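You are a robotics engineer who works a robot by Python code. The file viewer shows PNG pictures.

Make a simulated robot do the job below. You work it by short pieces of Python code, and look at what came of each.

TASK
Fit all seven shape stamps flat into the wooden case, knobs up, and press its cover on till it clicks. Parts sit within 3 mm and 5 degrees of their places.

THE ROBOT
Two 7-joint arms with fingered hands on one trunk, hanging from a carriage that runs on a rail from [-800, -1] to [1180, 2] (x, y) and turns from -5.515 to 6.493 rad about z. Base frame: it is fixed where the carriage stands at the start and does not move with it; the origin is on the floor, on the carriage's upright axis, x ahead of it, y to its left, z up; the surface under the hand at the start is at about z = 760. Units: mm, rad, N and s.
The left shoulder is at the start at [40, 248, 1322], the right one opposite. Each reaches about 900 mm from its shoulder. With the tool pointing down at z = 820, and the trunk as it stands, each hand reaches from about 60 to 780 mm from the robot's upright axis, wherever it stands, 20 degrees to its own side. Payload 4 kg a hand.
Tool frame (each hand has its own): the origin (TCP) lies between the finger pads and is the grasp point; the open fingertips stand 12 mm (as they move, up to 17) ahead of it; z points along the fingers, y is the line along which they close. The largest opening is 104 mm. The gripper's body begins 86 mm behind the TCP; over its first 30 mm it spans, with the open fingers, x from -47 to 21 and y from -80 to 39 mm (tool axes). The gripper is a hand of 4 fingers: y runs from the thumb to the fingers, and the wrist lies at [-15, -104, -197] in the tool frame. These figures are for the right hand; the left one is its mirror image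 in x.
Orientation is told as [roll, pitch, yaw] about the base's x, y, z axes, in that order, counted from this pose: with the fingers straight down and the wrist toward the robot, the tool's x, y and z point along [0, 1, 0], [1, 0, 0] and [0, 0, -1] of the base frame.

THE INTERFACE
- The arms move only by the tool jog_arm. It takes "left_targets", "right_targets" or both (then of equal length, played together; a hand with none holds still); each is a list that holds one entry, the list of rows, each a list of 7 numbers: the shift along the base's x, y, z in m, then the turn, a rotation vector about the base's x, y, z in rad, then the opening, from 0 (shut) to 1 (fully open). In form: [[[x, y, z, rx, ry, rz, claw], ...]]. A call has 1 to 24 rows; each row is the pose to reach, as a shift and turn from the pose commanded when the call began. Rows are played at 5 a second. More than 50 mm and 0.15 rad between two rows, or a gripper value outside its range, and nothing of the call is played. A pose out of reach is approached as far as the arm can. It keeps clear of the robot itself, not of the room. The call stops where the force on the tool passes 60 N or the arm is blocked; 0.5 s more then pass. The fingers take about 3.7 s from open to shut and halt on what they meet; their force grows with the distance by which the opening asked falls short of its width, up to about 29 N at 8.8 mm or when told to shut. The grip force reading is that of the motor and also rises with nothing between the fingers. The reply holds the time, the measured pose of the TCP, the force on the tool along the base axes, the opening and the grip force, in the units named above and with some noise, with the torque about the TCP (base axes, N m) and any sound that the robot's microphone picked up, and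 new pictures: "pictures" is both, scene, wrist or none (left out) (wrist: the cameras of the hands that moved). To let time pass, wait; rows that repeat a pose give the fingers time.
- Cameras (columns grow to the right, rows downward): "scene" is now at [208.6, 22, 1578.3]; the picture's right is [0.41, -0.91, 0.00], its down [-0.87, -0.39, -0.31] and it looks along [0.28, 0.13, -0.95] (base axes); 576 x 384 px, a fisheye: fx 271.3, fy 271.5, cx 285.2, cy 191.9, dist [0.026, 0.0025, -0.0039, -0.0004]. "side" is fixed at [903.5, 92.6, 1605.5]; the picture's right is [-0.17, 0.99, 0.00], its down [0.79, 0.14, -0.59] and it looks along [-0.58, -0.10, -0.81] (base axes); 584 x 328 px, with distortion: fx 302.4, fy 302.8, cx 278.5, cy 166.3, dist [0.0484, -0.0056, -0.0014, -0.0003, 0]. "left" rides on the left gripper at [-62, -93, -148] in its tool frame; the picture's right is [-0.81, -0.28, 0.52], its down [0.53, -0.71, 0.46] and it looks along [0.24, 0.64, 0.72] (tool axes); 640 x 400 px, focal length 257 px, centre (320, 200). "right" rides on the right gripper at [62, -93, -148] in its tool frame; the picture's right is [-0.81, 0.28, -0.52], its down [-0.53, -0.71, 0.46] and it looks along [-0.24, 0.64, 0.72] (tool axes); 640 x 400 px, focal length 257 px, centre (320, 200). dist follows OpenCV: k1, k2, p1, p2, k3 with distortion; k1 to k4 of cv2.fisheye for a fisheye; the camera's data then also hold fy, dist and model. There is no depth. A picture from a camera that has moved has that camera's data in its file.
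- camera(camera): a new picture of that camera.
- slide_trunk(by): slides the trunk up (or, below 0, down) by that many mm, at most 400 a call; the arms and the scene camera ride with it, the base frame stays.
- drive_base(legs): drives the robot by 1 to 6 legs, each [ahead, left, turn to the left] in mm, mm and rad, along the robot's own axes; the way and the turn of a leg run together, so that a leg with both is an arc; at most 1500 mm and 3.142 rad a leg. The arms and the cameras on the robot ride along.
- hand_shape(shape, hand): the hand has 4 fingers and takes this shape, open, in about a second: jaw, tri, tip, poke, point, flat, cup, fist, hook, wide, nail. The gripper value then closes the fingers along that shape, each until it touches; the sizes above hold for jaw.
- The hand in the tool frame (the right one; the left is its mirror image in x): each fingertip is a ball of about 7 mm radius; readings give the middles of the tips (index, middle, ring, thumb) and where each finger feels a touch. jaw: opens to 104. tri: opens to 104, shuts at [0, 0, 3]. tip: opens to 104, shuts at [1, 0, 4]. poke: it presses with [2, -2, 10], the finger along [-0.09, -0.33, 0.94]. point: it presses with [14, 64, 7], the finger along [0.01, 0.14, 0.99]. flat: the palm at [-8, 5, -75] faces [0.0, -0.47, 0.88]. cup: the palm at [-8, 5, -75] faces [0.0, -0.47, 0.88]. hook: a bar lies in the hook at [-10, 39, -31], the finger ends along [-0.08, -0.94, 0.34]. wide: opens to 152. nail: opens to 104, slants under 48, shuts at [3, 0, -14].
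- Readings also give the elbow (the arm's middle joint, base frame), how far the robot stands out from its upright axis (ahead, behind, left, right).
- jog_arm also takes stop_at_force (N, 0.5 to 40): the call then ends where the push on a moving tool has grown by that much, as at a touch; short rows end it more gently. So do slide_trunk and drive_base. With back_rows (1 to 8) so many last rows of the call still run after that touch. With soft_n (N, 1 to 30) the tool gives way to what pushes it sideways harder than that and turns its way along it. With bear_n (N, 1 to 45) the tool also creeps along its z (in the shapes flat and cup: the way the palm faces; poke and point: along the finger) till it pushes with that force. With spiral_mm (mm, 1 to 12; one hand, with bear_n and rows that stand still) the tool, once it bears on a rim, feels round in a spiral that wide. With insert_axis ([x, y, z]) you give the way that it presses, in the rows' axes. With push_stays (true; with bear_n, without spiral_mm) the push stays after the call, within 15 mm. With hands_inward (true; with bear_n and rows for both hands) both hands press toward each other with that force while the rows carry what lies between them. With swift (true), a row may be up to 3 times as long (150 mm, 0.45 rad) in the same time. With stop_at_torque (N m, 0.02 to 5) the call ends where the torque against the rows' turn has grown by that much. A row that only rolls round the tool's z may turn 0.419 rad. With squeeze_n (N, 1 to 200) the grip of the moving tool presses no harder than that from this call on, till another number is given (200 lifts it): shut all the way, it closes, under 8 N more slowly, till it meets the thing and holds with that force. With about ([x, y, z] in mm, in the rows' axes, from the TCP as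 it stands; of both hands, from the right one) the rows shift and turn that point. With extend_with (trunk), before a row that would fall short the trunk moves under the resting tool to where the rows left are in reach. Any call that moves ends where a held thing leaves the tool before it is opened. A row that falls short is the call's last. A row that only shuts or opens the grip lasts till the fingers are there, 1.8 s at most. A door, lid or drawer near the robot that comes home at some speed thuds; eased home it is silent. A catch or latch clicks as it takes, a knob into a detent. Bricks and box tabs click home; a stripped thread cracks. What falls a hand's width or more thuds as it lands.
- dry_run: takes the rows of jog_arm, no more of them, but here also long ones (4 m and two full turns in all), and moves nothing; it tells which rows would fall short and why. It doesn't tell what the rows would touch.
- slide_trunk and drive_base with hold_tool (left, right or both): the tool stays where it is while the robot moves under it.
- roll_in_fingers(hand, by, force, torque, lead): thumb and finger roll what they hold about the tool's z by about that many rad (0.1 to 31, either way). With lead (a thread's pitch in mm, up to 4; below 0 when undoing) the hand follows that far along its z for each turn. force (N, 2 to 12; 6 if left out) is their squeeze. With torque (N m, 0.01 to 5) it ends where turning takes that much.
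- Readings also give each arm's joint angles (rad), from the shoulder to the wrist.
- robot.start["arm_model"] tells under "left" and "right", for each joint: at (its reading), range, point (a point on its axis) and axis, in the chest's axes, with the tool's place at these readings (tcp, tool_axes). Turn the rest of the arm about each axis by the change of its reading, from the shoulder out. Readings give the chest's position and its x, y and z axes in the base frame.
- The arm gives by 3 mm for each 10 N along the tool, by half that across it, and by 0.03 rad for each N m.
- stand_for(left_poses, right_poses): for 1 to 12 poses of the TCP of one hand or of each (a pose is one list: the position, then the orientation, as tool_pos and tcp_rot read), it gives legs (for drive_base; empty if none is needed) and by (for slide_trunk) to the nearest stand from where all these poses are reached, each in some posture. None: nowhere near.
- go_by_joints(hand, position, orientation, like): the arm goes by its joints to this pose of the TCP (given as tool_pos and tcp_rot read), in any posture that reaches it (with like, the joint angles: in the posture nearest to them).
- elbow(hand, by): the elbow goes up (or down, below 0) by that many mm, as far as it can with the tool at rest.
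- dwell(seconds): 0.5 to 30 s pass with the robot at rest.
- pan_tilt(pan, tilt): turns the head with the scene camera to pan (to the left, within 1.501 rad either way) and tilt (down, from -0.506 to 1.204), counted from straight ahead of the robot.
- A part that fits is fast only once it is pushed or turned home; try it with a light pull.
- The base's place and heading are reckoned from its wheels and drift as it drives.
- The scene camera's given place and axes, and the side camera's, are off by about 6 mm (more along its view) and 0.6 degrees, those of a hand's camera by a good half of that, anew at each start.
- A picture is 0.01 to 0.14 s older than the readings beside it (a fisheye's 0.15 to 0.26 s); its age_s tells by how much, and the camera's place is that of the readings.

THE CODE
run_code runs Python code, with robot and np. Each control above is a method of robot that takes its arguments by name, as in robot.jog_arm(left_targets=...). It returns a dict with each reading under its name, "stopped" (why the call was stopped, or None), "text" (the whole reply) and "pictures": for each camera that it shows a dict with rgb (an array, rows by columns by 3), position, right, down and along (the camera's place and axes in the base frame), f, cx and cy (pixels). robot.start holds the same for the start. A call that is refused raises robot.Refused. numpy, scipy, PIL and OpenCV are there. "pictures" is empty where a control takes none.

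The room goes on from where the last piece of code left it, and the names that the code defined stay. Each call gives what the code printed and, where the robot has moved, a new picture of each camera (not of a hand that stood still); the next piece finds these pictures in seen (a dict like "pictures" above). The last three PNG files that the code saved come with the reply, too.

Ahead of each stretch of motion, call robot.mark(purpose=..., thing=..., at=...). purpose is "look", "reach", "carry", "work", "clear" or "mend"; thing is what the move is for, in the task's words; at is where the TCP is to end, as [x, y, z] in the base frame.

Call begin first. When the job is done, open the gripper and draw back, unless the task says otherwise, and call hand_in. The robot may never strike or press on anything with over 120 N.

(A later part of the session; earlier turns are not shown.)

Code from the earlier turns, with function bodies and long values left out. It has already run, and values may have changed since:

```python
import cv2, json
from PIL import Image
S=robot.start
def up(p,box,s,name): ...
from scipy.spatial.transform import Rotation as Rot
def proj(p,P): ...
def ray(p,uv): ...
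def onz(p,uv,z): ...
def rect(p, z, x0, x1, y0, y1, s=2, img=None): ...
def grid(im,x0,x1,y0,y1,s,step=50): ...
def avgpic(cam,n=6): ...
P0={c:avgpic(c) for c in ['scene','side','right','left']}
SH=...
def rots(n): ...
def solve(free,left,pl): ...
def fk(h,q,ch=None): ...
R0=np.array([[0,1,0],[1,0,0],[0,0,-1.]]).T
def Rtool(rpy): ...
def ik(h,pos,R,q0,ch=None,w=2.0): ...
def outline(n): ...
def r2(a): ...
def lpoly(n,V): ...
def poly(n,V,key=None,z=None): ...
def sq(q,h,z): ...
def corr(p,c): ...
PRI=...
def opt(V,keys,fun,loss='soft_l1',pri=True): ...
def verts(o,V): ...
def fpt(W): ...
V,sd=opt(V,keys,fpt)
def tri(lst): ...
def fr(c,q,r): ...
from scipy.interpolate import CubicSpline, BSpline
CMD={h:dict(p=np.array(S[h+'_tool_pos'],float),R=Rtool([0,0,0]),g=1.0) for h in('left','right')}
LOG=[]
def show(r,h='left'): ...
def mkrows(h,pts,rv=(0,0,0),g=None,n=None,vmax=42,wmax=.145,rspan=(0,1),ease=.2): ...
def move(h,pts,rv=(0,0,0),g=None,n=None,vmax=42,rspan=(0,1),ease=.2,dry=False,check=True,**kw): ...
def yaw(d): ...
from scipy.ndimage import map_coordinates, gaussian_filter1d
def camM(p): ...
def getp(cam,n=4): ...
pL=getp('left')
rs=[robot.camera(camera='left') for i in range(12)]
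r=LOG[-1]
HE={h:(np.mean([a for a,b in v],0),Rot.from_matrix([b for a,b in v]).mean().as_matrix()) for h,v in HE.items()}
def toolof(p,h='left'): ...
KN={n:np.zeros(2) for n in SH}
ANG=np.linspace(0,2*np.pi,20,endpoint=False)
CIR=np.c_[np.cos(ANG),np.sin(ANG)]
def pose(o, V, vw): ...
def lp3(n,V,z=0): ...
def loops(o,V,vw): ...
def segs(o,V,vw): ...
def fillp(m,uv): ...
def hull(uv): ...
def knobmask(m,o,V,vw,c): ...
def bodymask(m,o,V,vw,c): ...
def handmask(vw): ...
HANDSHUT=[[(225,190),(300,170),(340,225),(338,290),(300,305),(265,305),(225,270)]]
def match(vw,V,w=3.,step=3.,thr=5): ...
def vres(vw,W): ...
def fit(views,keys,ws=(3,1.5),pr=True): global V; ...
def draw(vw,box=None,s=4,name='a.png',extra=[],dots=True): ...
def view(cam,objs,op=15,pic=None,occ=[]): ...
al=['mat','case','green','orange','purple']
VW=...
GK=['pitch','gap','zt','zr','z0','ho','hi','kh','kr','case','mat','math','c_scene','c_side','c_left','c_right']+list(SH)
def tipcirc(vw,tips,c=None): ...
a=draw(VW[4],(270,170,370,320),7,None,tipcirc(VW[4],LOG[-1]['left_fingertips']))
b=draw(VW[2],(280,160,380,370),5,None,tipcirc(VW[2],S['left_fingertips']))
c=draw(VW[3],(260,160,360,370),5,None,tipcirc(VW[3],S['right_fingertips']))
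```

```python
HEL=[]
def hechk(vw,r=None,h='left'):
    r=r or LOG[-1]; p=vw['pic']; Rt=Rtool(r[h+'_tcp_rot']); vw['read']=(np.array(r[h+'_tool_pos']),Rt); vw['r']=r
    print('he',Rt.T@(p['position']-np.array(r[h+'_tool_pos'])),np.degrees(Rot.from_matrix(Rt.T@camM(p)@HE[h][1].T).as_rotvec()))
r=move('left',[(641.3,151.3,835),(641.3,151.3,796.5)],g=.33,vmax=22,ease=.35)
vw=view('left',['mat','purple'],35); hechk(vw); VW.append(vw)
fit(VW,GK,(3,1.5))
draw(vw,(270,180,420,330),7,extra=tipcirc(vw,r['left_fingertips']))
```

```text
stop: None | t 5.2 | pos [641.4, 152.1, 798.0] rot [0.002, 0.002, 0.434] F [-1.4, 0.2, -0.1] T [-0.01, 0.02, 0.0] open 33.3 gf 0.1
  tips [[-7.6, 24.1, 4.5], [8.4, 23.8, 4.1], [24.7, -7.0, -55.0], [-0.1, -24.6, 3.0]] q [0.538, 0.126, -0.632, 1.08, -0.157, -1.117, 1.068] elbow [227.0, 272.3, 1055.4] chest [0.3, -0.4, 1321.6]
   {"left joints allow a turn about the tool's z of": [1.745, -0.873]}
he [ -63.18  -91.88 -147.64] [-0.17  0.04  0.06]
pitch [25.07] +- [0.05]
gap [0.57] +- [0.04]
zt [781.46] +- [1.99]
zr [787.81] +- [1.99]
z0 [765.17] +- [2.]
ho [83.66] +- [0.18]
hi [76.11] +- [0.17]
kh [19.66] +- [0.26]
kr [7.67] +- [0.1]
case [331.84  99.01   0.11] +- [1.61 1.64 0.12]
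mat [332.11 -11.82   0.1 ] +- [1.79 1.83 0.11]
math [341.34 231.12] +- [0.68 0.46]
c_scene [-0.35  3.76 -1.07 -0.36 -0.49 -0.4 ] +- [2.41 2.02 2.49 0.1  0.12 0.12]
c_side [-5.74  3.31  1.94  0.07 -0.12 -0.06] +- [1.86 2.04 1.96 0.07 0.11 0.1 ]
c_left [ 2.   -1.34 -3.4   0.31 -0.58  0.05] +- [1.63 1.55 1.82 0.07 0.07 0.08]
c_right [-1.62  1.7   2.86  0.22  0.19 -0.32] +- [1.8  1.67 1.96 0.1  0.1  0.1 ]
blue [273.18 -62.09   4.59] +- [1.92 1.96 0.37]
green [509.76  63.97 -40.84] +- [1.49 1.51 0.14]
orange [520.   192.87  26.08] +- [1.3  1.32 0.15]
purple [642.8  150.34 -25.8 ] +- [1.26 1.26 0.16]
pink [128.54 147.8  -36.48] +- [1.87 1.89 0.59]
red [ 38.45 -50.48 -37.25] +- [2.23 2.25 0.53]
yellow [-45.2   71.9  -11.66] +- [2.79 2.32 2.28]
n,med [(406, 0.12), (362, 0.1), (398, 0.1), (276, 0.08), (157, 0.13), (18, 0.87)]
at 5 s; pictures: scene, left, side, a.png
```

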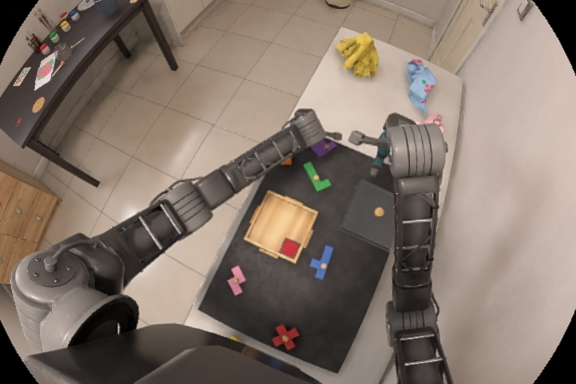

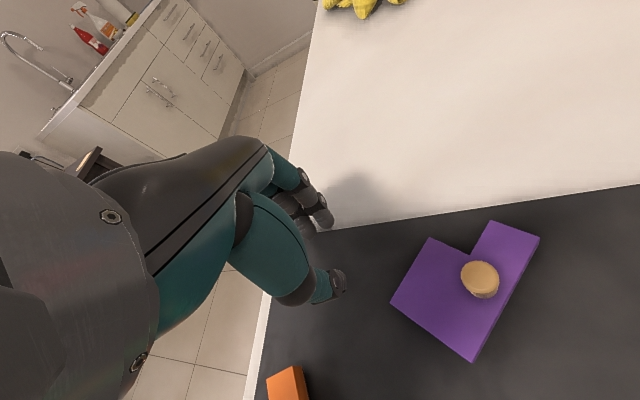

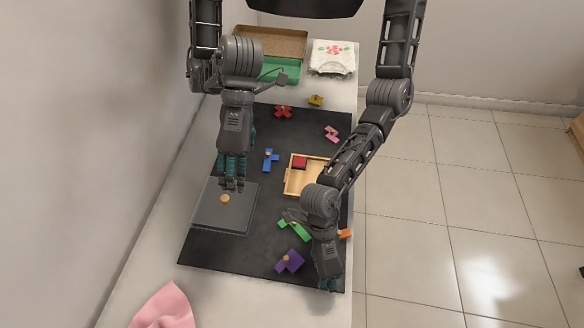

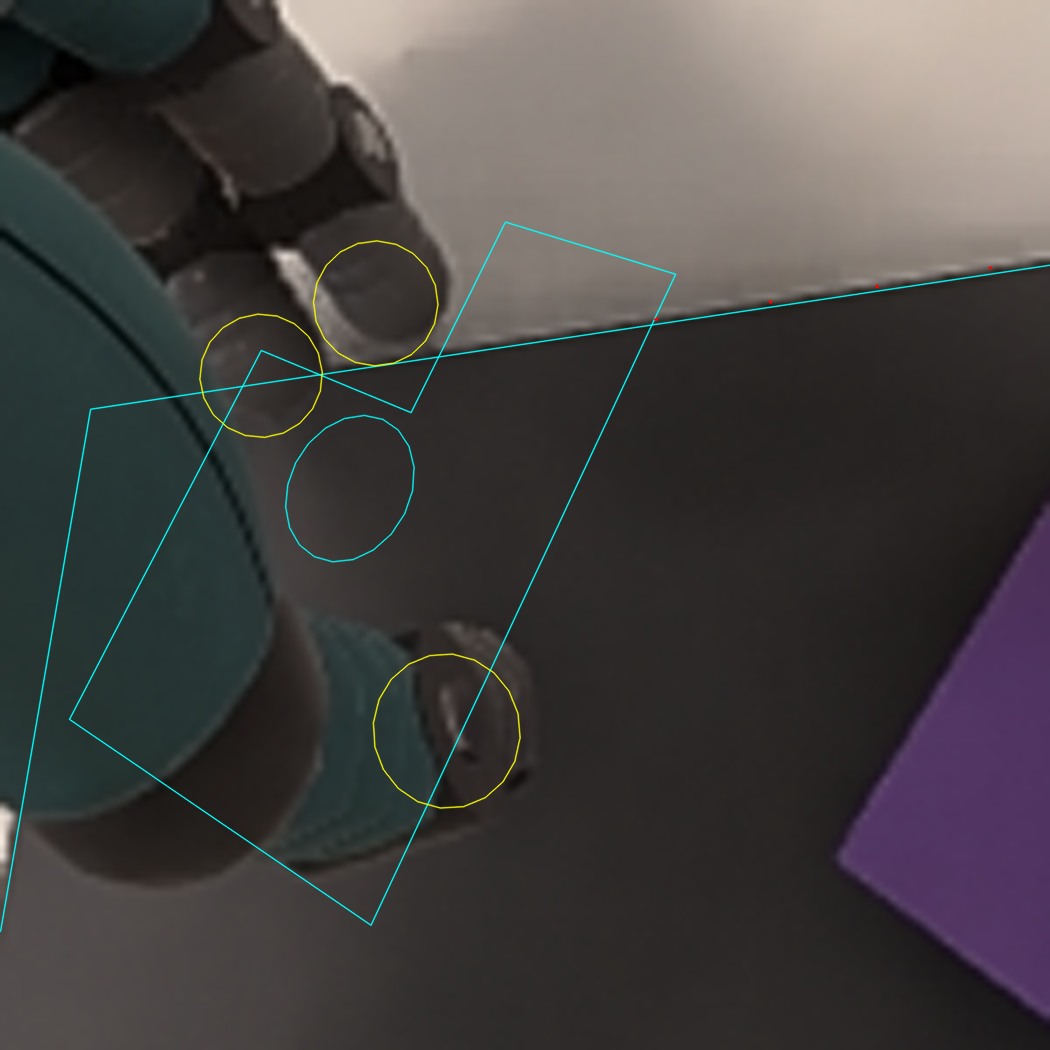

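```python
c=corr(vw['pic'],V['c_left'])
k=onz(c,[(479,277)],V['zt'][0]+20)[0]; e=onz(c,[(472,361),(540,237)],V['zt'][0]); a=np.degrees(np.arctan2(*(e[1]-e[0])[[1,0]])); print(k,a)
V['purple_2']=np.array([k[0],k[1],a]); vw['objs']=['mat','purple_2','orange']
# per-view pose nuisance (about the TCP)
def vcam(vw,W):
    c=corr(vw['pic'],W['c_'+vw['cam']])
    if 'nk' in vw:
        e=W[vw['nk']]; R=Rot.from_rotvec(np.radians(e[3:])).as_matrix(); tp=vw['tool'][0]
        c['position']=tp+R@(c['position']-tp)+e[:3]
        for k in('right','down','along'): c[k]=R@c[k]
    return c
def vtool(vw,W):
    tp,Rt=vw['tool']
    if 'nk' in vw:
        e=W[vw['nk']]; return tp+e[:3],Rot.from_rotvec(np.radians(e[3:])).as_matrix()@Rt
    return tp,Rt
NV=[0]
def addn(vw):
    NV[0]+=1; k='v%d'%NV[0]; vw['nk']=k; V[k]=np.zeros(6); PRI[k]=(np.zeros(6),np.array([.5,.5,.5,.1,.1,.1])); vw['pic']['vw']=vw; return k
corr0=corr
def corr(p,c,W=None):
    q=corr0(p,c); vw=p.get('vw')
    if vw is not None:
        e=(W or V)[vw['nk']]; R=Rot.from_rotvec(np.radians(e[3:])).as_matrix(); tp=vw['tool'][0]
        q['position']=tp+R@(q['position']-tp)+e[:3]
        for k in('right','down','along'): q[k]=R@q[k]
    return q
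def vres(vw,W):
    c=corr(vw['pic'],W['c_'+vw['cam']],W); R=[np.zeros(0)]
    for o,I,F,uv,nn in vw['m']:
        A,Bb=segs(o,W,vw); R.append(((proj(c,A[I]*(1-F)+Bb[I]*F)-uv)*nn).sum(1))
    return np.concatenate(R)
def pose(o,V,vw):
    q=V[o]
    if '_h' in o:
        tp,Rt=vtool(vw,V); Rw=Rt@R0.T
        return tp+Rw@q[:3], Rw@Rot.from_rotvec(np.radians([q[3],q[4],0])).as_matrix()@Rot.from_euler('z',q[5],degrees=True).as_matrix()
    R=np.eye(3); R[:2,:2]=r2(q[2])
    return np.array([q[0],q[1],V['zi'][0] if '_in' in o else V['zt'][0]]),R
for v in VW[2:]: GK.append(addn(v))
hechk(VW[2],S); hechk(VW[4],LOG[0])
GK.append('purple_2')
fit(VW,GK,(4,2,1.5))
draw(vw,(250,170,640,400),4)
s2=getp('side'); c2=getp('scene')
Image.fromarray(np.hstack([cv2.resize(np.clip(128+s2['rgb'].astype(int)-P0['side']['rgb'],0,255).astype(np.uint8)[60:320,160:400],None,fx=3,fy=3),cv2.resize(np.clip(128+c2['rgb'].astype(int)-P0['scene']['rgb'],0,255).astype(np.uint8)[110:370,180:420],None,fx=3,fy=3)])).save('b.png')
```

```text
[619.7   56.46 801.46] -34.73118223046651
he [ -62.01  -91.86 -148.3 ] [-0.03  0.11  0.06]
he [ -62.26  -92.14 -148.85] [ 0.03 -0.11 -0.06]
pitch [25.04] +- [0.06]
gap [0.55] +- [0.04]
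zt [781.29] +- [2.03]
zr [787.77] +- [2.02]
z0 [764.96] +- [2.04]
ho [83.67] +- [0.2]
hi [76.11] +- [0.19]
kh [19.33] +- [0.23]
kr [7.86] +- [0.07]
case [331.05 101.14   0.09] +- [1.82 1.75 0.13]
mat [331.19  -9.66   0.1 ] +- [1.98 1.92 0.12]
math [341.26 231.08] +- [0.78 0.53]
c_scene [-1.78  3.65 -0.83 -0.36 -0.55 -0.37] +- [2.45 2.12 2.58 0.1  0.12 0.13]
c_side [-3.71  3.15  2.45  0.07 -0.1  -0.06] +- [2.05 2.16 2.13 0.07 0.11 0.11]
c_left [-0.34 -0.06 -3.    0.28 -0.39  0.01] +- [1.75 1.67 1.9  0.11 0.09 0.11]
c_right [-3.1   1.16  2.19  0.18  0.11 -0.26] +- [1.9  1.79 2.06 0.14 0.13 0.13]
blue [272.37 -59.94   4.59] +- [2.1  2.03 0.38]
green [508.91  66.   -40.81] +- [1.7  1.65 0.15]
orange [519.18 194.97  26.09] +- [1.56 1.5  0.16]
purple [642.12 152.42 -25.76] +- [1.54 1.49 0.18]
pink [127.75 149.95 -36.49] +- [2.09 1.98 0.59]
red [ 37.65 -48.33 -37.24] +- [2.43 2.31 0.53]
yellow [-46.23  74.21 -12.21] +- [2.96 2.37 1.96]
v1 [ 0.03  0.14 -0.17  0.09 -0.03  0.01] +- [0.48 0.48 0.43 0.08 0.08 0.06]
v2 [-0.02  0.04 -0.08 -0.03 -0.02  0.02] +- [0.5  0.5  0.5  0.09 0.1  0.1 ]
v3 [ 0.33  0.12  0.75  0.01 -0.06  0.01] +- [0.35 0.37 0.34 0.08 0.09 0.07]
v4 [-0.32 -0.27 -0.55 -0.06  0.01 -0.01] +- [0.37 0.38 0.38 0.08 0.09 0.07]
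purple_2 [618.79  58.2  -34.59] +- [1.66 1.62 0.16]
n,med [(406, 0.11), (362, 0.1), (399, 0.11), (276, 0.07), (157, 0.08), (102, 0.07)]
at 5 s; pictures: a.png, b.png
```

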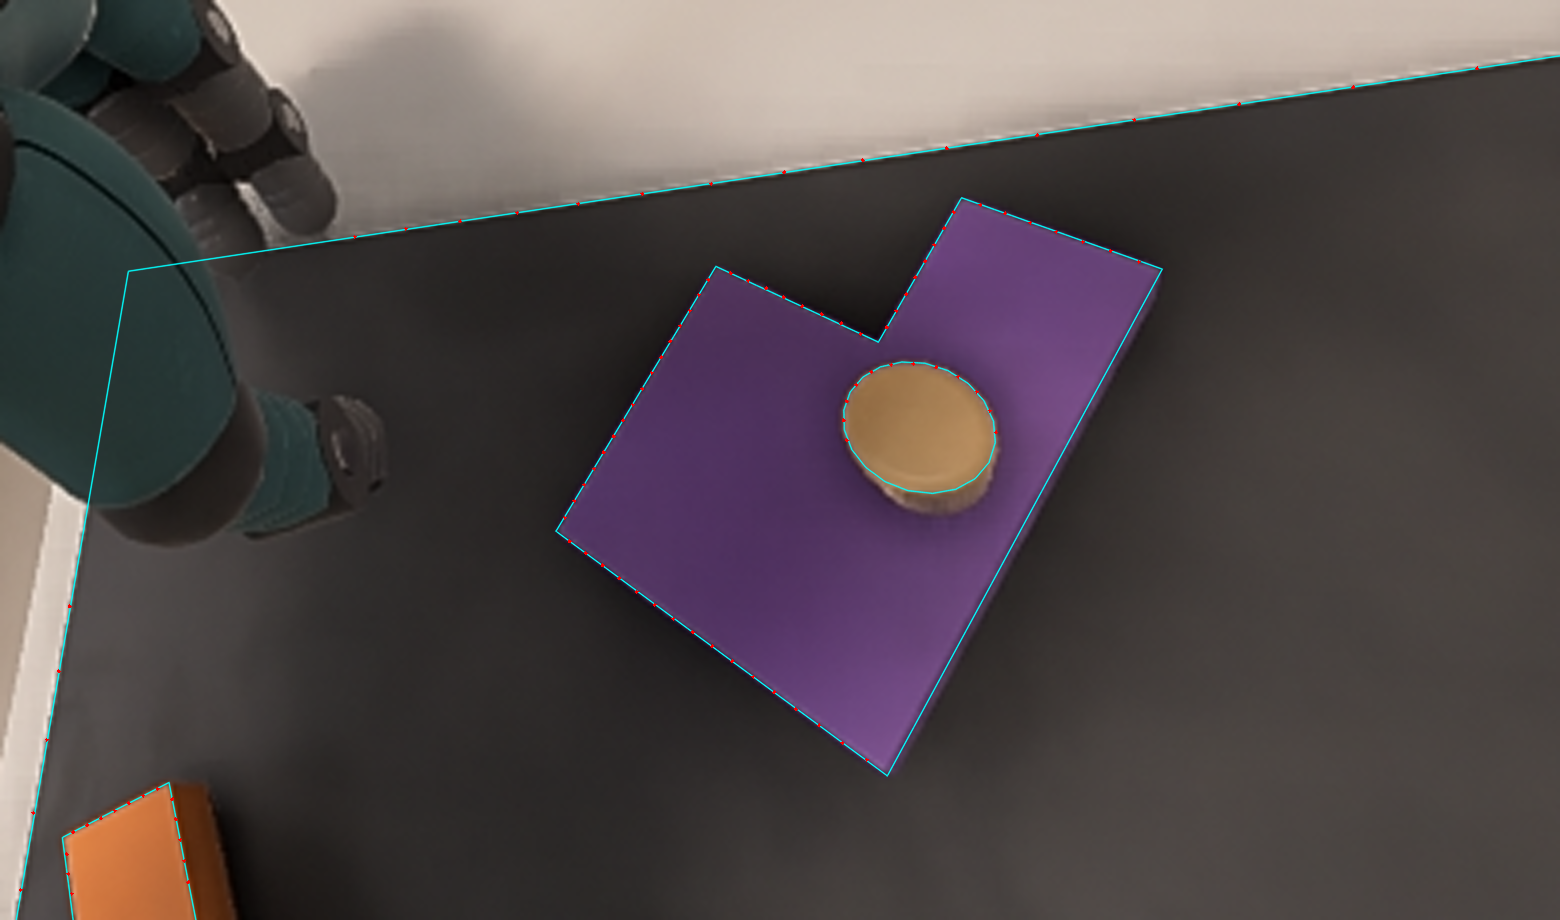

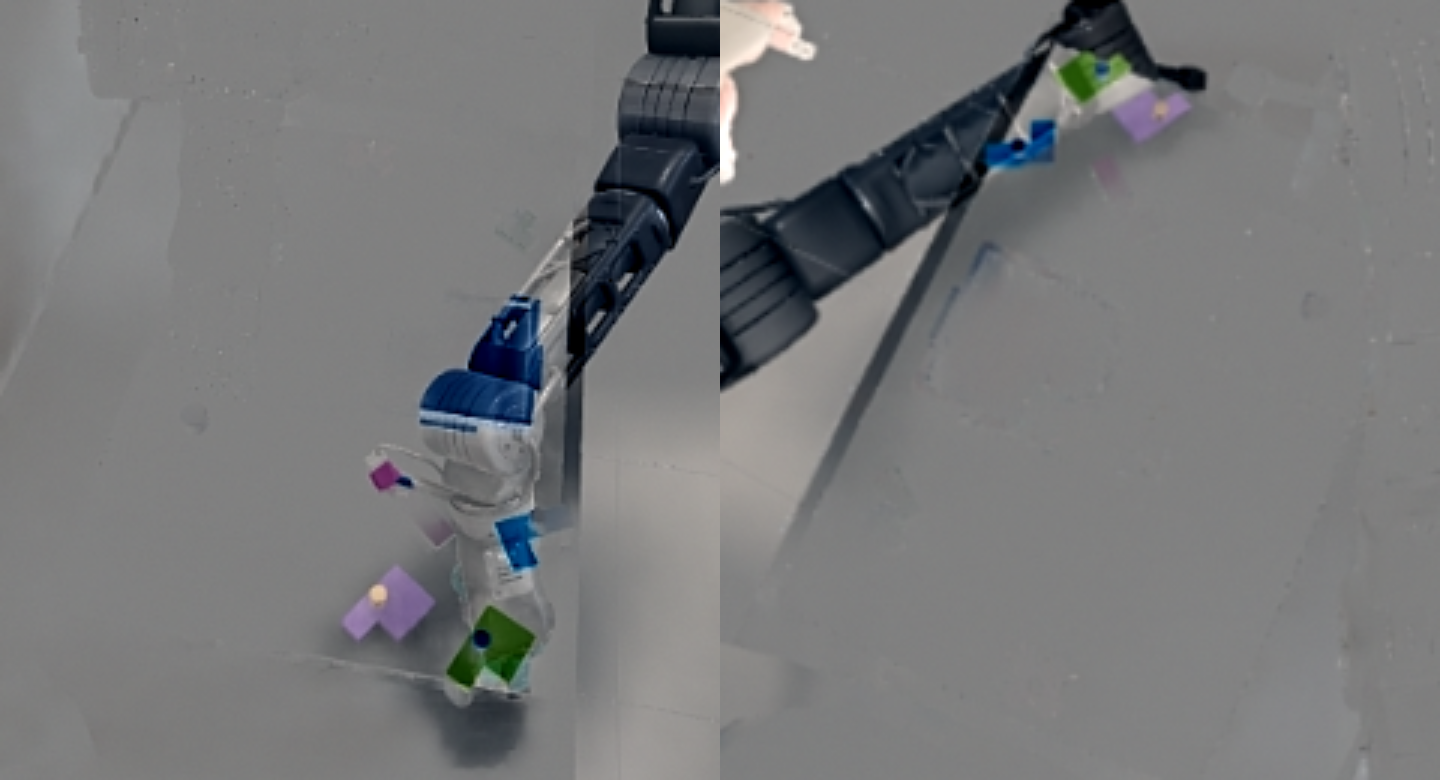

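```python
robot.mark(purpose='reach',thing='purple stamp',at=[619,58,796])
r=move('left',[(641,151,832),(618.8,58,838),(618.8,57.8,796)],yaw(-10),vmax=28,ease=.3)
vw=view('left',['mat','purple_2','green'],35); hechk(vw); VW.append(vw); GK.append(addn(vw))
fit(VW,GK,(3,1.5))
draw(vw,(270,180,420,330),7,extra=tipcirc(vw,r['left_fingertips']))
```

```text
stop: None | t 7.2 | pos [619.1, 57.6, 797.6] rot [0.005, -0.001, 0.26] F [-0.4, -0.2, 0.2] T [0.01, 0.01, 0.0] open 33.3 gf 0.2
  tips [[-7.6, 24.1, 4.5], [8.4, 23.8, 4.1], [24.7, -7.0, -55.0], [-0.1, -24.6, 3.0]] q [0.532, 0.03, -0.735, 1.084, -0.182, -1.107, 1.033] elbow [224.1, 236.8, 1052.7] chest [0.3, -0.5, 1321.8]
   {"left joints allow a turn about the tool's z of": [1.745, -0.873]}
he [ -63.05  -92.67 -146.21] [-0.06  0.05  0.02]
pitch [25.09] +- [0.05]
gap [0.55] +- [0.03]
zt [780.83] +- [2.]
zr [787.37] +- [2.]
z0 [764.66] +- [2.01]
ho [83.81] +- [0.17]
hi [76.24] +- [0.16]
kh [19.19] +- [0.21]
kr [7.92] +- [0.07]
case [329.37 101.02   0.02] +- [1.62 1.56 0.11]
mat [329.33  -9.94   0.02] +- [1.75 1.69 0.11]
math [341.77 231.43] +- [0.65 0.44]
c_scene [-2.46  5.07 -2.29 -0.37 -0.53 -0.3 ] +- [2.33 2.   2.41 0.1  0.12 0.11]
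c_side [-4.2   2.1   2.28  0.09 -0.07  0.02] +- [1.99 2.07 2.03 0.07 0.1  0.1 ]
c_left [-0.27  1.05 -3.96  0.35 -0.35  0.08] +- [1.65 1.58 1.82 0.1  0.08 0.09]
c_right [-2.9   2.32  1.13  0.14  0.13 -0.21] +- [1.77 1.68 1.97 0.13 0.13 0.13]
blue [270.36 -60.25   4.52] +- [1.84 1.77 0.37]
green [507.5   65.58 -40.91] +- [1.52 1.48 0.14]
orange [517.94 194.77  25.99] +- [1.42 1.38 0.15]
purple [641.04 151.98 -25.83] +- [1.42 1.37 0.17]
pink [125.77 150.2  -36.57] +- [1.83 1.76 0.59]
red [ 35.24 -48.3  -37.32] +- [2.1  2.01 0.53]
yellow [-48.67  74.56 -12.29] +- [2.69 2.09 1.96]
v1 [-0.14  0.18 -0.19  0.09 -0.01  0.04] +- [0.47 0.47 0.42 0.07 0.08 0.06]
v2 [-0.06  0.03 -0.08 -0.03 -0.03  0.02] +- [0.5  0.5  0.5  0.09 0.1  0.1 ]
v3 [ 0.29 -0.01  0.55  0.02 -0.06  0.03] +- [0.33 0.34 0.31 0.08 0.09 0.06]
v4 [-0.36 -0.64 -0.72 -0.04  0.01 -0.03] +- [0.32 0.32 0.31 0.08 0.09 0.06]
purple_2 [617.43  57.46 -34.72] +- [1.5  1.46 0.14]
v5 [ 0.3   0.49  0.4  -0.03 -0.01 -0.05] +- [0.35 0.36 0.32 0.07 0.09 0.07]
n,med [(407, 0.11), (362, 0.11), (400, 0.11), (277, 0.07), (157, 0.08), (102, 0.07), (67, 0.09)]
at 7 s; pictures: scene, left, side, a.png
```

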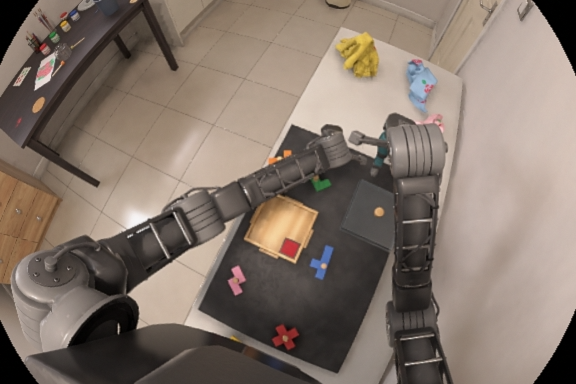

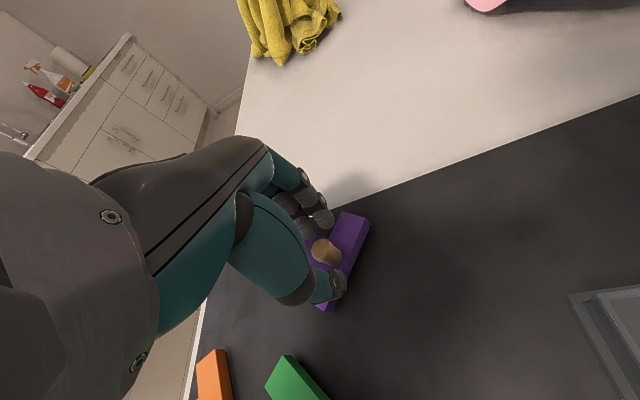

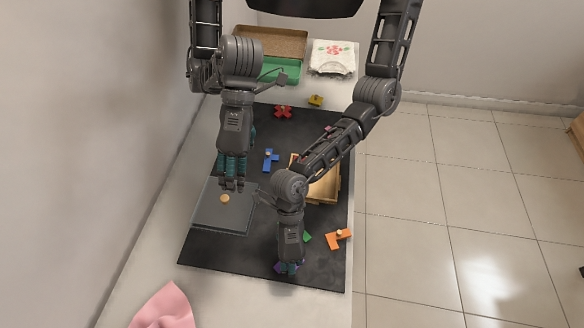

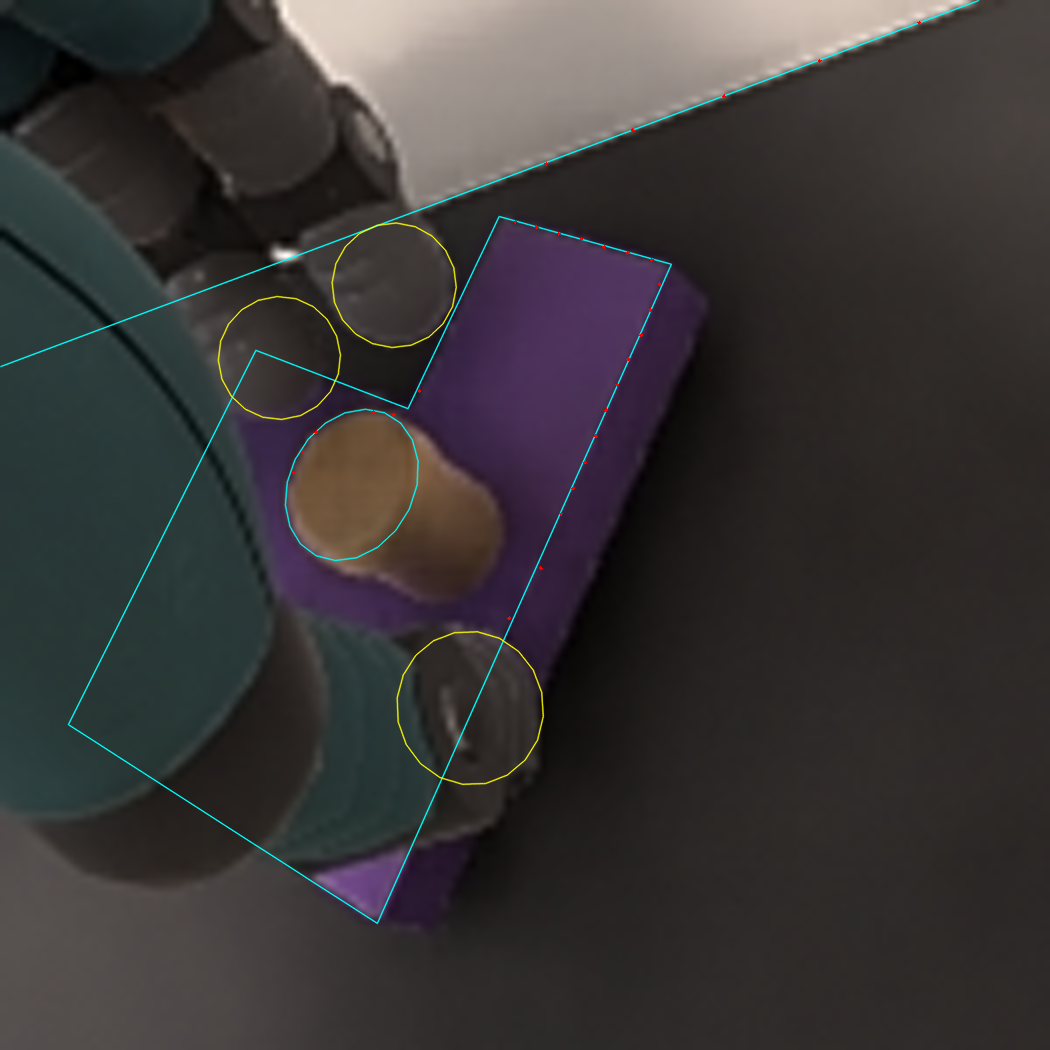

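```python
print(vw['tool'][0])
def grip(h,g,n=1,**kw):
    r=robot.jog_arm(**{h+'_targets':[[[0,0,0,0,0,0,g]]*n]},**kw); LOG.append(r); CMD[h]['g']=g; show(r,h); return r
r=grip('left',0.0,squeeze_n=12)
V['purple_3']=V['purple_2'].copy()
vw=view('left',['mat','purple_3','green'],15); hechk(vw); k=addn(vw)
fit([vw],['purple_3',k],(4,2,1.5)); print(vw['tool'][0])
draw(vw,(270,180,420,330),7,extra=tipcirc(vw,r['left_fingertips']))
```

```text
[618.84  56.68 795.38]
stop: None | t 9.1 | pos [618.6, 57.6, 797.2] rot [0.003, -0.001, 0.26] F [-0.9, 0.4, -0.1] T [0.04, 0.0, -0.02] open 7.8 gf 9.3
  tips [[-9.4, 5.1, 3.2], [9.3, 9.9, 3.2], [24.9, -7.3, -61.4], [0.1, -12.4, 1.6]] q [0.531, 0.031, -0.733, 1.086, -0.182, -1.105, 1.033] elbow [223.5, 235.8, 1052.8] chest [0.3, -0.4, 1321.8]
   {'left_mean force': [-0.09, -0.01, 0.19], 'left_touch': [[-5.1, 4.4, 3.1], [6.6, 6.3, 2.9], None, [1.0, -8.0, 1.5]], 'right_mean force': [-0.2, 0.06, -0.2], "left joints allow a turn about the tool's z of": [1.745, -0.873]}
he [ -62.53  -91.42 -149.68] [-0.12  0.11 -0.09]
purple_3 [615.59  54.97 -34.4 ] +- [0.13 0.2  0.22]
v6 [-0.11 -0.44 -2.3  -0.04  0.04 -0.13] +- [0.1  0.26 0.21 0.06 0.09 0.06]
n,med [(75, 0.1)]
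[619.34  57.83 798.61]
at 9 s; pictures: scene, left, side, a.png
```

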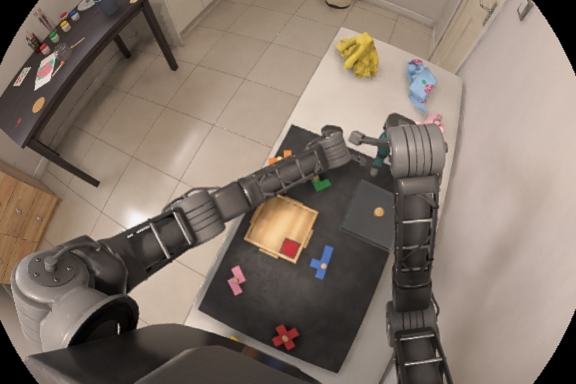

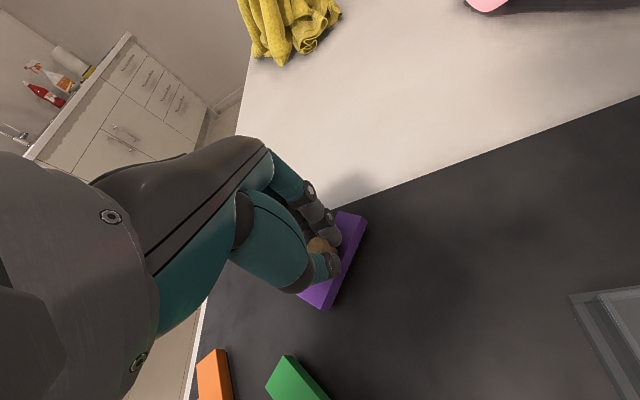

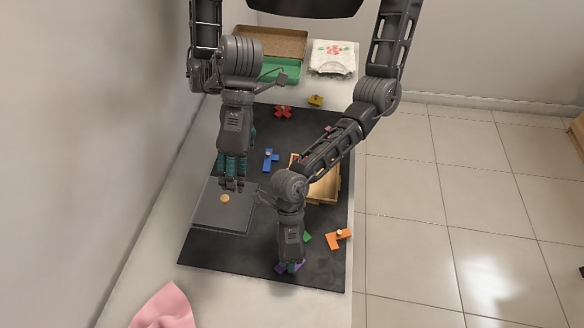

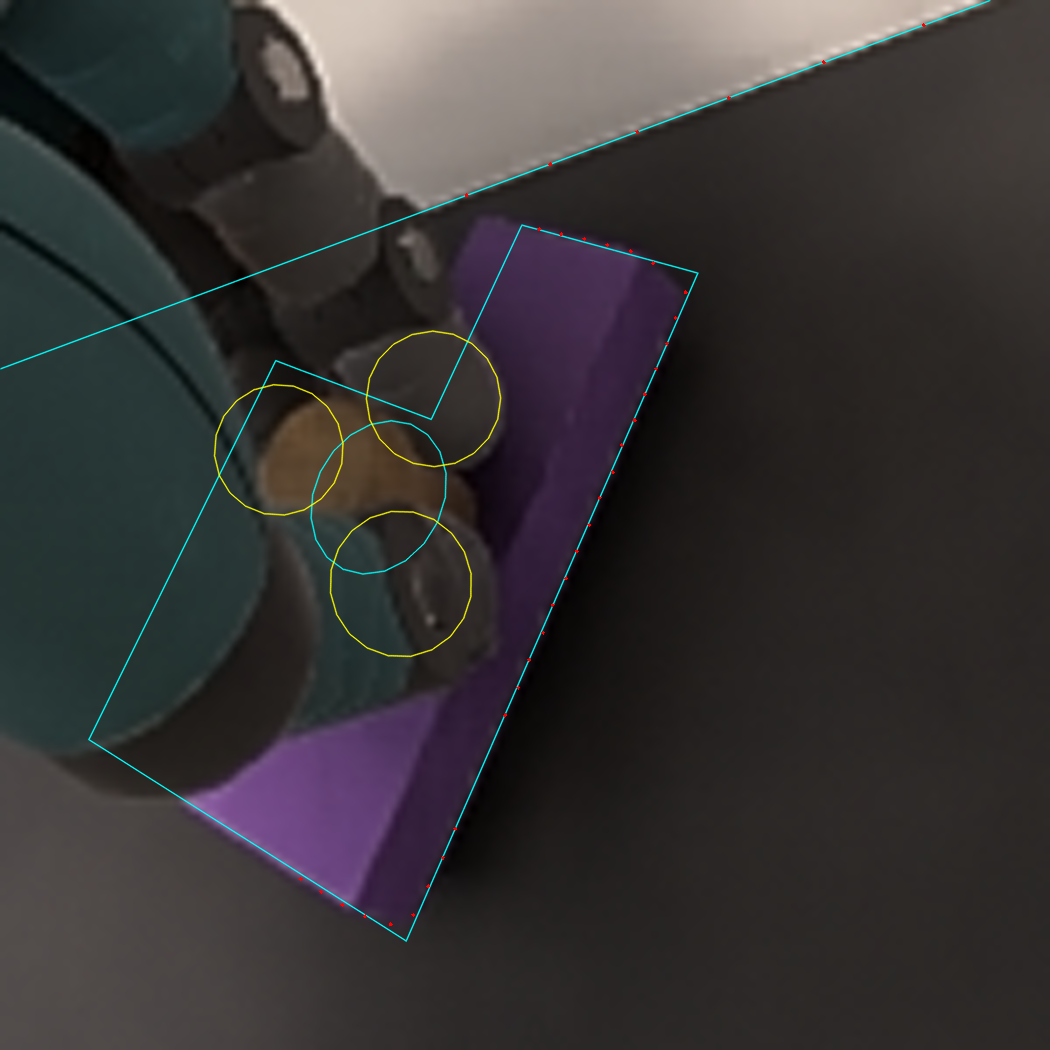

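```python
VW.append(vw); GK+=[k,'purple_3']; hechk(VW[3],S,'right')
for h,sg in(('left',-1),('right',1)):
    vs=[v for v in VW if v['cam']==h]
    HE[h]=(np.array([62.*sg,-92.5,-148.2]),Rot.from_matrix([v['read'][1].T@camM(v['pic']) for v in vs]).mean().as_matrix())
def useread(vw):
    h=vw['cam']; p=vw['pic']; tp,Rt=vw['read']; vw['given']=toolof(p,h); vw['tool']=(tp,Rt)
    p['position']=tp+Rt@HE[h][0]; p['right'],p['down'],p['along']=(Rt@HE[h][1]).T
    V[vw['nk']]=np.zeros(6); PRI[vw['nk']]=(np.zeros(6),np.array([.4,.4,.4,.09,.09,.09]))
for v in VW[2:]: useread(v)
def hview(objs,op=15,h='left',occ=[]):
    vw=view(h,objs,op,occ=occ); r=LOG[-1]; vw['r']=r; vw['read']=(np.array(r[h+'_tool_pos']),Rtool(r[h+'_tcp_rot'])); vw['cmd']=(CMD[h]['p'].copy(),CMD[h]['R'].copy()); addn(vw); useread(vw); return vw
HANDSHUT=[[(225,190),(300,170),(335,208),(344,236),(343,274),(310,287),(295,296),(275,293),(225,264)]]
def loops(o,V,vw):
    if o=='mat': return [sq(V['mat'],V['math'],V['z0'][0])]
    if o.startswith('case'): return [sq(V[o],V['ho'][0],V['zr'][0]),sq(V[o],V['hi'][0],V['zr'][0])[::-1]]
    n=o.split('_')[0]; t,R=pose(o,V,vw)
    return [lp3(n,V)@R.T+t, np.c_[CIR*V['kr'][0],np.full(len(CIR),V['kh'][0])]@R.T+t, lp3(n,V,-V['th'][0])@R.T+t]
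def samples(vw,V,o,step=3.):
    c=corr(vw['pic'],V['c_'+vw['cam']],V); H,W_=vw['pic']['rgb'].shape[:2]; hand=vw['cam'] in HE
    pcs=[q for q in vw['objs']+vw.get('occ',[]) if q.split('_')[0] in SH and (pose(q,V,vw)[0]-c['position'])@c['along']>40]
    A,Bb=segs(o,V,vw); nl=len(loops(o,V,vw)[0]); isp=o.split('_')[0] in SH; m=handmask(vw)
    for q in pcs:
        if q!=o and '_h' not in o:
            knobmask(m,q,V,vw,c)
            if '_h' in q or o=='mat': bodymask(m,q,V,vw,c)
    m2=m.copy()
    if o in pcs: knobmask(m2,o,V,vw,c)
    m3=m2.copy()
    if o in pcs: fillp(m3,proj(c,A[:nl]))
    m,m2,m3=[cv2.dilate(x,np.ones((5,5),np.uint8)) for x in(m,m2,m3)]
    I=[];F=[]
    for i in range(len(A)):
        l=np.linalg.norm(Bb[i]-A[i])
        if isp and nl<=i<nl+20: f=[.5] if hand else []
        elif isp and i>=nl+20 and('_in' in o or not hand or vw.get('low')): f=[]
        else: f=np.linspace(2,l-2,max(2,int(l/(step*(4 if o=='mat' else 1.5 if not isp else .6 if '_h' in o else 1)*(1 if hand else 1.5)))))/l
        I+=[i]*len(f); F+=list(f)
    I=np.array(I);F=np.array(F)[:,None]; P=A[I]*(1-F)+Bb[I]*F; T=Bb[I]-A[I]; T/=np.linalg.norm(T,axis=1,keepdims=True)
    uv=proj(c,P); t=proj(c,P+T*.1)-uv; t/=np.linalg.norm(t,axis=1,keepdims=True); nn=np.c_[-t[:,1],t[:,0]]
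    ok=((P-c['position'])@c['along']>40)&(uv[:,0]>4)&(uv[:,0]<W_-5)&(uv[:,1]>4)&(uv[:,1]<H-5)
    ui=np.clip(np.round(uv).astype(int),0,[W_-1,H-1]); ix=(ui[:,1],ui[:,0]); ok&=np.where(I>=nl+20,m3[ix],np.where(I>=nl,m[ix],m2[ix]))==0
    side=((proj(c,P-[0,0,12])-uv)*nn).sum(1)
    if o!='mat': ok&=~((side>.3)&(side<2.5))
    if isp: ok&=~((I>=nl)&(I<nl+20)&(side>.3)); ok&=~((I>=nl+20)&(side<2.5))
    return I[ok],F[ok],uv[ok],nn[ok],t[ok]
def match(vw,V,w=3.,thr=3.5):
    im=vw['pic']['rgb'].astype(float); out=[]
    for o in vw['objs']:
        I,F,uv,nn,t=samples(vw,V,o)
        if not len(I): continue
        s=np.arange(-w-2,w+2.01,.25); pr=0
        for dt in(-1,0,1):
            X=uv[:,None]+s[None,:,None]*nn[:,None]+dt*t[:,None]
            pr=pr+np.stack([map_coordinates(im[...,k],[X[...,1],X[...,0]],order=1,mode='nearest') for k in range(3)],-1)/3
        G=np.linalg.norm(gaussian_filter1d(pr,2,axis=1,order=1),axis=2)*4
        Gw=np.sqrt(G)*np.exp(-.5*(s/w)**2); pkm=np.zeros_like(G,bool); pkm[:,1:-1]=(G[:,1:-1]>=G[:,:-2])&(G[:,1:-1]>G[:,2:]); Gw[~pkm]=0; Gw[:,np.abs(s)>w]=0
        j=np.clip(Gw.argmax(1),1,len(s)-2); k=np.arange(len(j)); g0,g1,g2=G[k,j-1],G[k,j],G[k,j+1]
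        d=s[j]+.25*.5*(g0-g2)/np.minimum(g0-2*g1+g2,-1e-9); ok=(Gw.max(1)>0)&(g1>thr)
        out.append((o,I[ok],F[ok],(uv+d[:,None]*nn)[ok],nn[ok]))
    vw['m']=out
def coarse(vw,o,rng=5,arng=8):
    im=cv2.GaussianBlur(vw['pic']['rgb'].astype(np.float32),(0,0),.7); gx=cv2.Sobel(im,-1,1,0)/8; gy=cv2.Sobel(im,-1,0,1)/8
    c=corr(vw['pic'],V['c_'+vw['cam']]); I,F,uv,nn,t=samples(vw,V,o); A,Bb=segs(o,V,vw); P=A[I]*(1-F)+Bb[I]*F
    t0=np.r_[V[o][:2],0] if o.startswith('case') else pose(o,V,vw)[0]
    g=np.arange(-rng,rng+.01,.5); D=np.array([(x,y,0) for x in g for y in g]); best=(-1,)
    for a in np.arange(-arng,arng+.01,1.):
        Q=(P-t0)@Rot.from_euler('z',a,degrees=True).as_matrix().T+t0; U=proj(c,Q[None]+D[:,None]).astype(np.float32)
        G=cv2.remap(gx,U[...,0],U[...,1],1)*nn[None,:,:1]+cv2.remap(gy,U[...,0],U[...,1],1)*nn[None,:,1:]
        sc=np.sqrt(np.linalg.norm(G,axis=2)).mean(1); j=sc.argmax()
        if sc[j]>best[0]: best=(sc[j],D[j],a)
    d=best[1]
    if '_h' in o: d=(vw['tool'][1]@R0.T).T@d
    V[o]=V[o].copy(); V[o][:2]+=d[:2]; V[o][-1]+=best[2]; print('coarse',o,best)
V['purple_3']=V['purple_2'].copy(); V['th']=np.array([14.]); GK.append('th')
fit(VW[:-1],[k for k in GK if k not in('purple_3','v6')],(2,),pr=False)
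coarse(vw,'purple_3')
fit(VW,GK,(2,1.5))
draw(vw,(270,180,420,330),7,extra=tipcirc(vw,r['left_fingertips']))
```

```text
he [  62.69  -92.49 -150.41] [-0.  0. -0.]
coarse purple_3 (np.float64(4.16796421237754), array([1., 3., 0.]), np.float64(0.0))
pitch [25.05] +- [0.05]
gap [0.57] +- [0.03]
zt [781.17] +- [1.98]
zr [787.59] +- [1.97]
z0 [765.04] +- [1.98]
ho [83.66] +- [0.15]
hi [76.11] +- [0.14]
kh [19.] +- [0.2]
kr [7.93] +- [0.07]
case [328.26 101.73   0.04] +- [1.41 1.36 0.1 ]
mat [328.2   -8.93   0.06] +- [1.53 1.47 0.09]
math [340.91 230.87] +- [0.55 0.37]
c_scene [-3.55  6.14 -1.04 -0.35 -0.53 -0.32] +- [2.2  1.88 2.28 0.1  0.12 0.1 ]
c_side [-3.47  1.47  5.06  0.1  -0.05 -0.02] +- [1.88 1.97 1.92 0.07 0.1  0.09]
c_left [-0.09  2.16 -3.42  0.3  -0.38  0.1 ] +- [1.54 1.47 1.74 0.09 0.07 0.08]
c_right [-3.33  1.37 -0.68  0.11  0.04 -0.25] +- [1.63 1.56 1.88 0.12 0.12 0.12]
blue [269.45 -59.2    4.55] +- [1.61 1.54 0.37]
green [506.09  66.45 -40.88] +- [1.34 1.29 0.12]
orange [516.37 195.38  25.98] +- [1.25 1.22 0.13]
purple [639.14 152.72 -25.84] +- [1.25 1.22 0.14]
pink [125.09 150.71 -36.56] +- [1.59 1.53 0.58]
red [ 34.96 -47.37 -37.39] +- [1.83 1.74 0.54]
yellow [-48.86  75.17 -11.79] +- [2.48 1.85 2.2 ]
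v1 [ 0.03 -0.05  0.03  0.09  0.   -0.01] +- [0.38 0.38 0.34 0.07 0.07 0.05]
v2 [-0.04  0.04 -0.04 -0.02 -0.01  0.02] +- [0.4  0.4  0.4  0.09 0.09 0.09]
v3 [-0.11 -0.06  1.23 -0.04 -0.04  0.13] +- [0.27 0.28 0.25 0.07 0.08 0.06]
v4 [ 0.11 -0.76 -0.18 -0.02 -0.   -0.08] +- [0.25 0.26 0.23 0.07 0.08 0.06]
purple_2 [615.61  58.52 -34.7 ] +- [1.32 1.28 0.13]
v5 [-0.28  0.23 -0.87 -0.01 -0.02 -0.04] +- [0.25 0.27 0.24 0.07 0.08 0.06]
v6 [ 0.33  0.62 -0.19  0.01 -0.01 -0.01] +- [0.25 0.29 0.26 0.06 0.08 0.06]
purple_3 [617.32  61.65 -34.39] +- [1.32 1.27 0.21]
th [10.85] +- [0.09]
n,med [(414, 0.11), (364, 0.11), (449, 0.12), (298, 0.09), (197, 0.07), (99, 0.1), (93, 0.1), (107, 0.13)]
at 9 s; pictures: a.png
```

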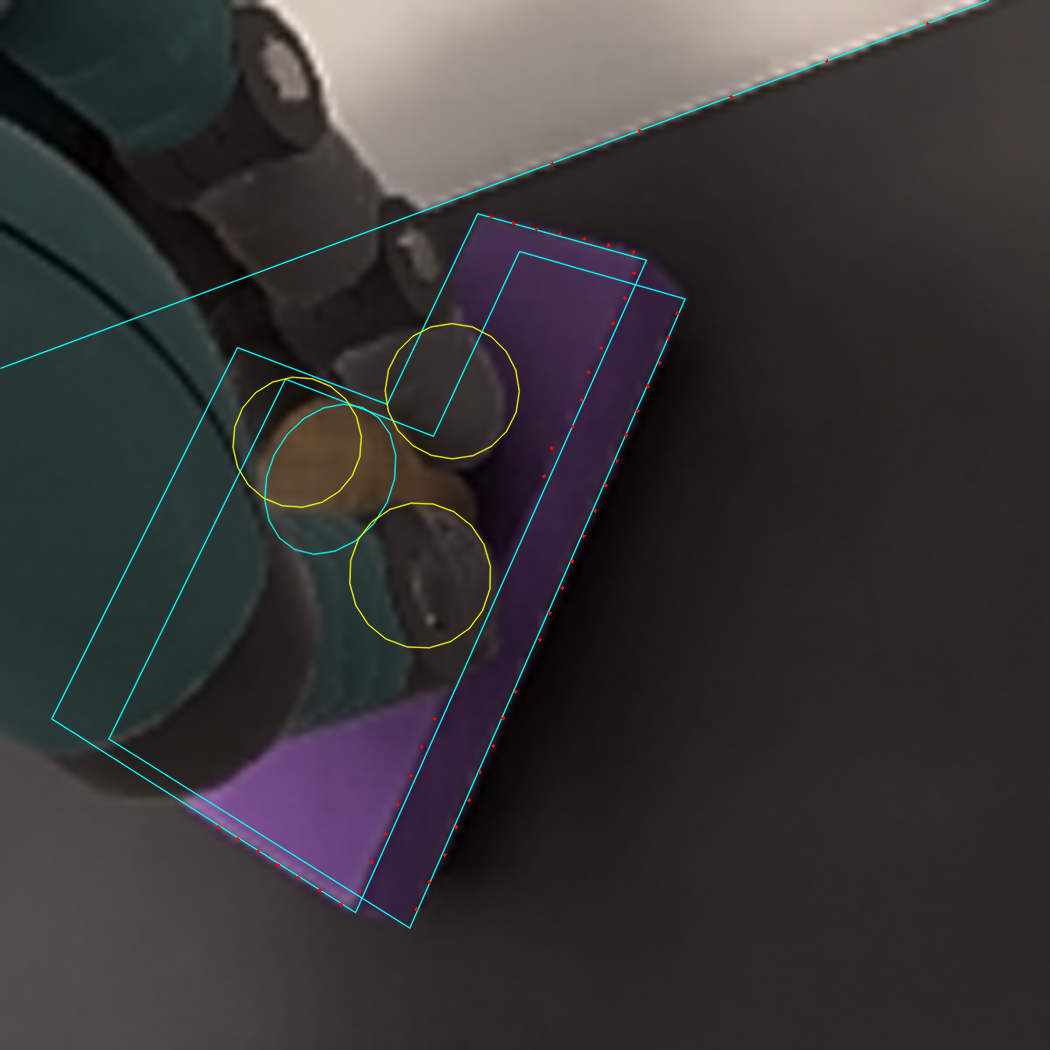

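```python
VG=VW.pop(); GK.remove('purple_3'); GK.remove('v6')
TGT={'orange':((0,1),180),'yellow':((.5,3.5),0),'blue':((2,5),0),'purple':((2,1),180),'green':((4,0),-90),'red':((3,3),0),'pink':((4.5,2),0)}
CASE='case'
def target(n,sp=25.):
    (r_,c_),a=TGT[n]; q=V[CASE]; return np.r_[q[:2]+r2(q[2])@np.array([2.5-r_,2.5-c_])*sp,a+q[2]]
def mkheld(key,src,vw):
    t,R=pose(src,V,vw); tp,Rt=vtool(vw,V); Rw=Rt@R0.T; Rl=Rw.T@R
    V[key]=np.r_[Rw.T@(t-tp),0,0,np.degrees(np.arctan2(Rl[1,0],Rl[0,0]))]; PRI[key]=(V[key].copy(),np.array([2,2,1,3,3,5.]))
mkheld('purple_h0','purple_3',VG); print(V['purple_h0'])
VG['objs']=['mat','purple_h0','green']; fit([VG],['purple_h0','v6'],(2,1.5))
T=target('purple'); print(T)
robot.mark(purpose='carry',thing='purple stamp',at=[float(T[0]),float(T[1]),803])
r=move('left',[(617,59,875),(T[0]+15,T[1],880),(T[0],T[1],835)],yaw(-145.6),rspan=(.08,1),ease=.15)
V['purple_h1']=V['purple_h0'].copy(); PRI['purple_h1']=PRI['purple_h0']
vw=hview(['mat','case','purple_h1','blue','pink','red'])
draw(vw,None,2,dots=False)
```

```text
[ -0.69   3.67 -15.85   0.     0.   -49.28]
purple_h0 [ -1.03   3.22 -14.85  -2.5    3.64 -48.84] +- [0.13 0.17 0.31 0.65 0.53 0.47]
v6 [ 0.27  0.35  0.04 -0.01  0.03 -0.05] +- [0.09 0.24 0.2  0.05 0.08 0.06]
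n,med [(144, 0.07)]
[340.74 139.24 180.04]
stop: None | t 14.0 | pos [341.4, 139.7, 835.3] rot [-0.001, -0.002, -2.278] F [0.1, 0.4, -0.4] T [0.01, 0.02, -0.01] open 5.4 gf 11.6
  tips [[-7.6, 6.3, 3.3], [9.4, 9.9, 4.9], [25.8, -3.9, -65.7], [1.0, -10.2, 2.1]] q [0.513, 0.763, -1.052, 1.756, 1.48, -1.356, -1.552] elbow [179.5, 453.0, 1109.8] chest [0.3, -0.5, 1321.7]
   {'left_touch': [[-3.4, 4.3, 2.2], [7.0, 6.5, 3.7], None, [2.8, -6.1, 2.0]], "left joints allow a turn about the tool's z of": [2.618, -3.491]}
at 14 s; pictures: scene, left, side, a.png
```

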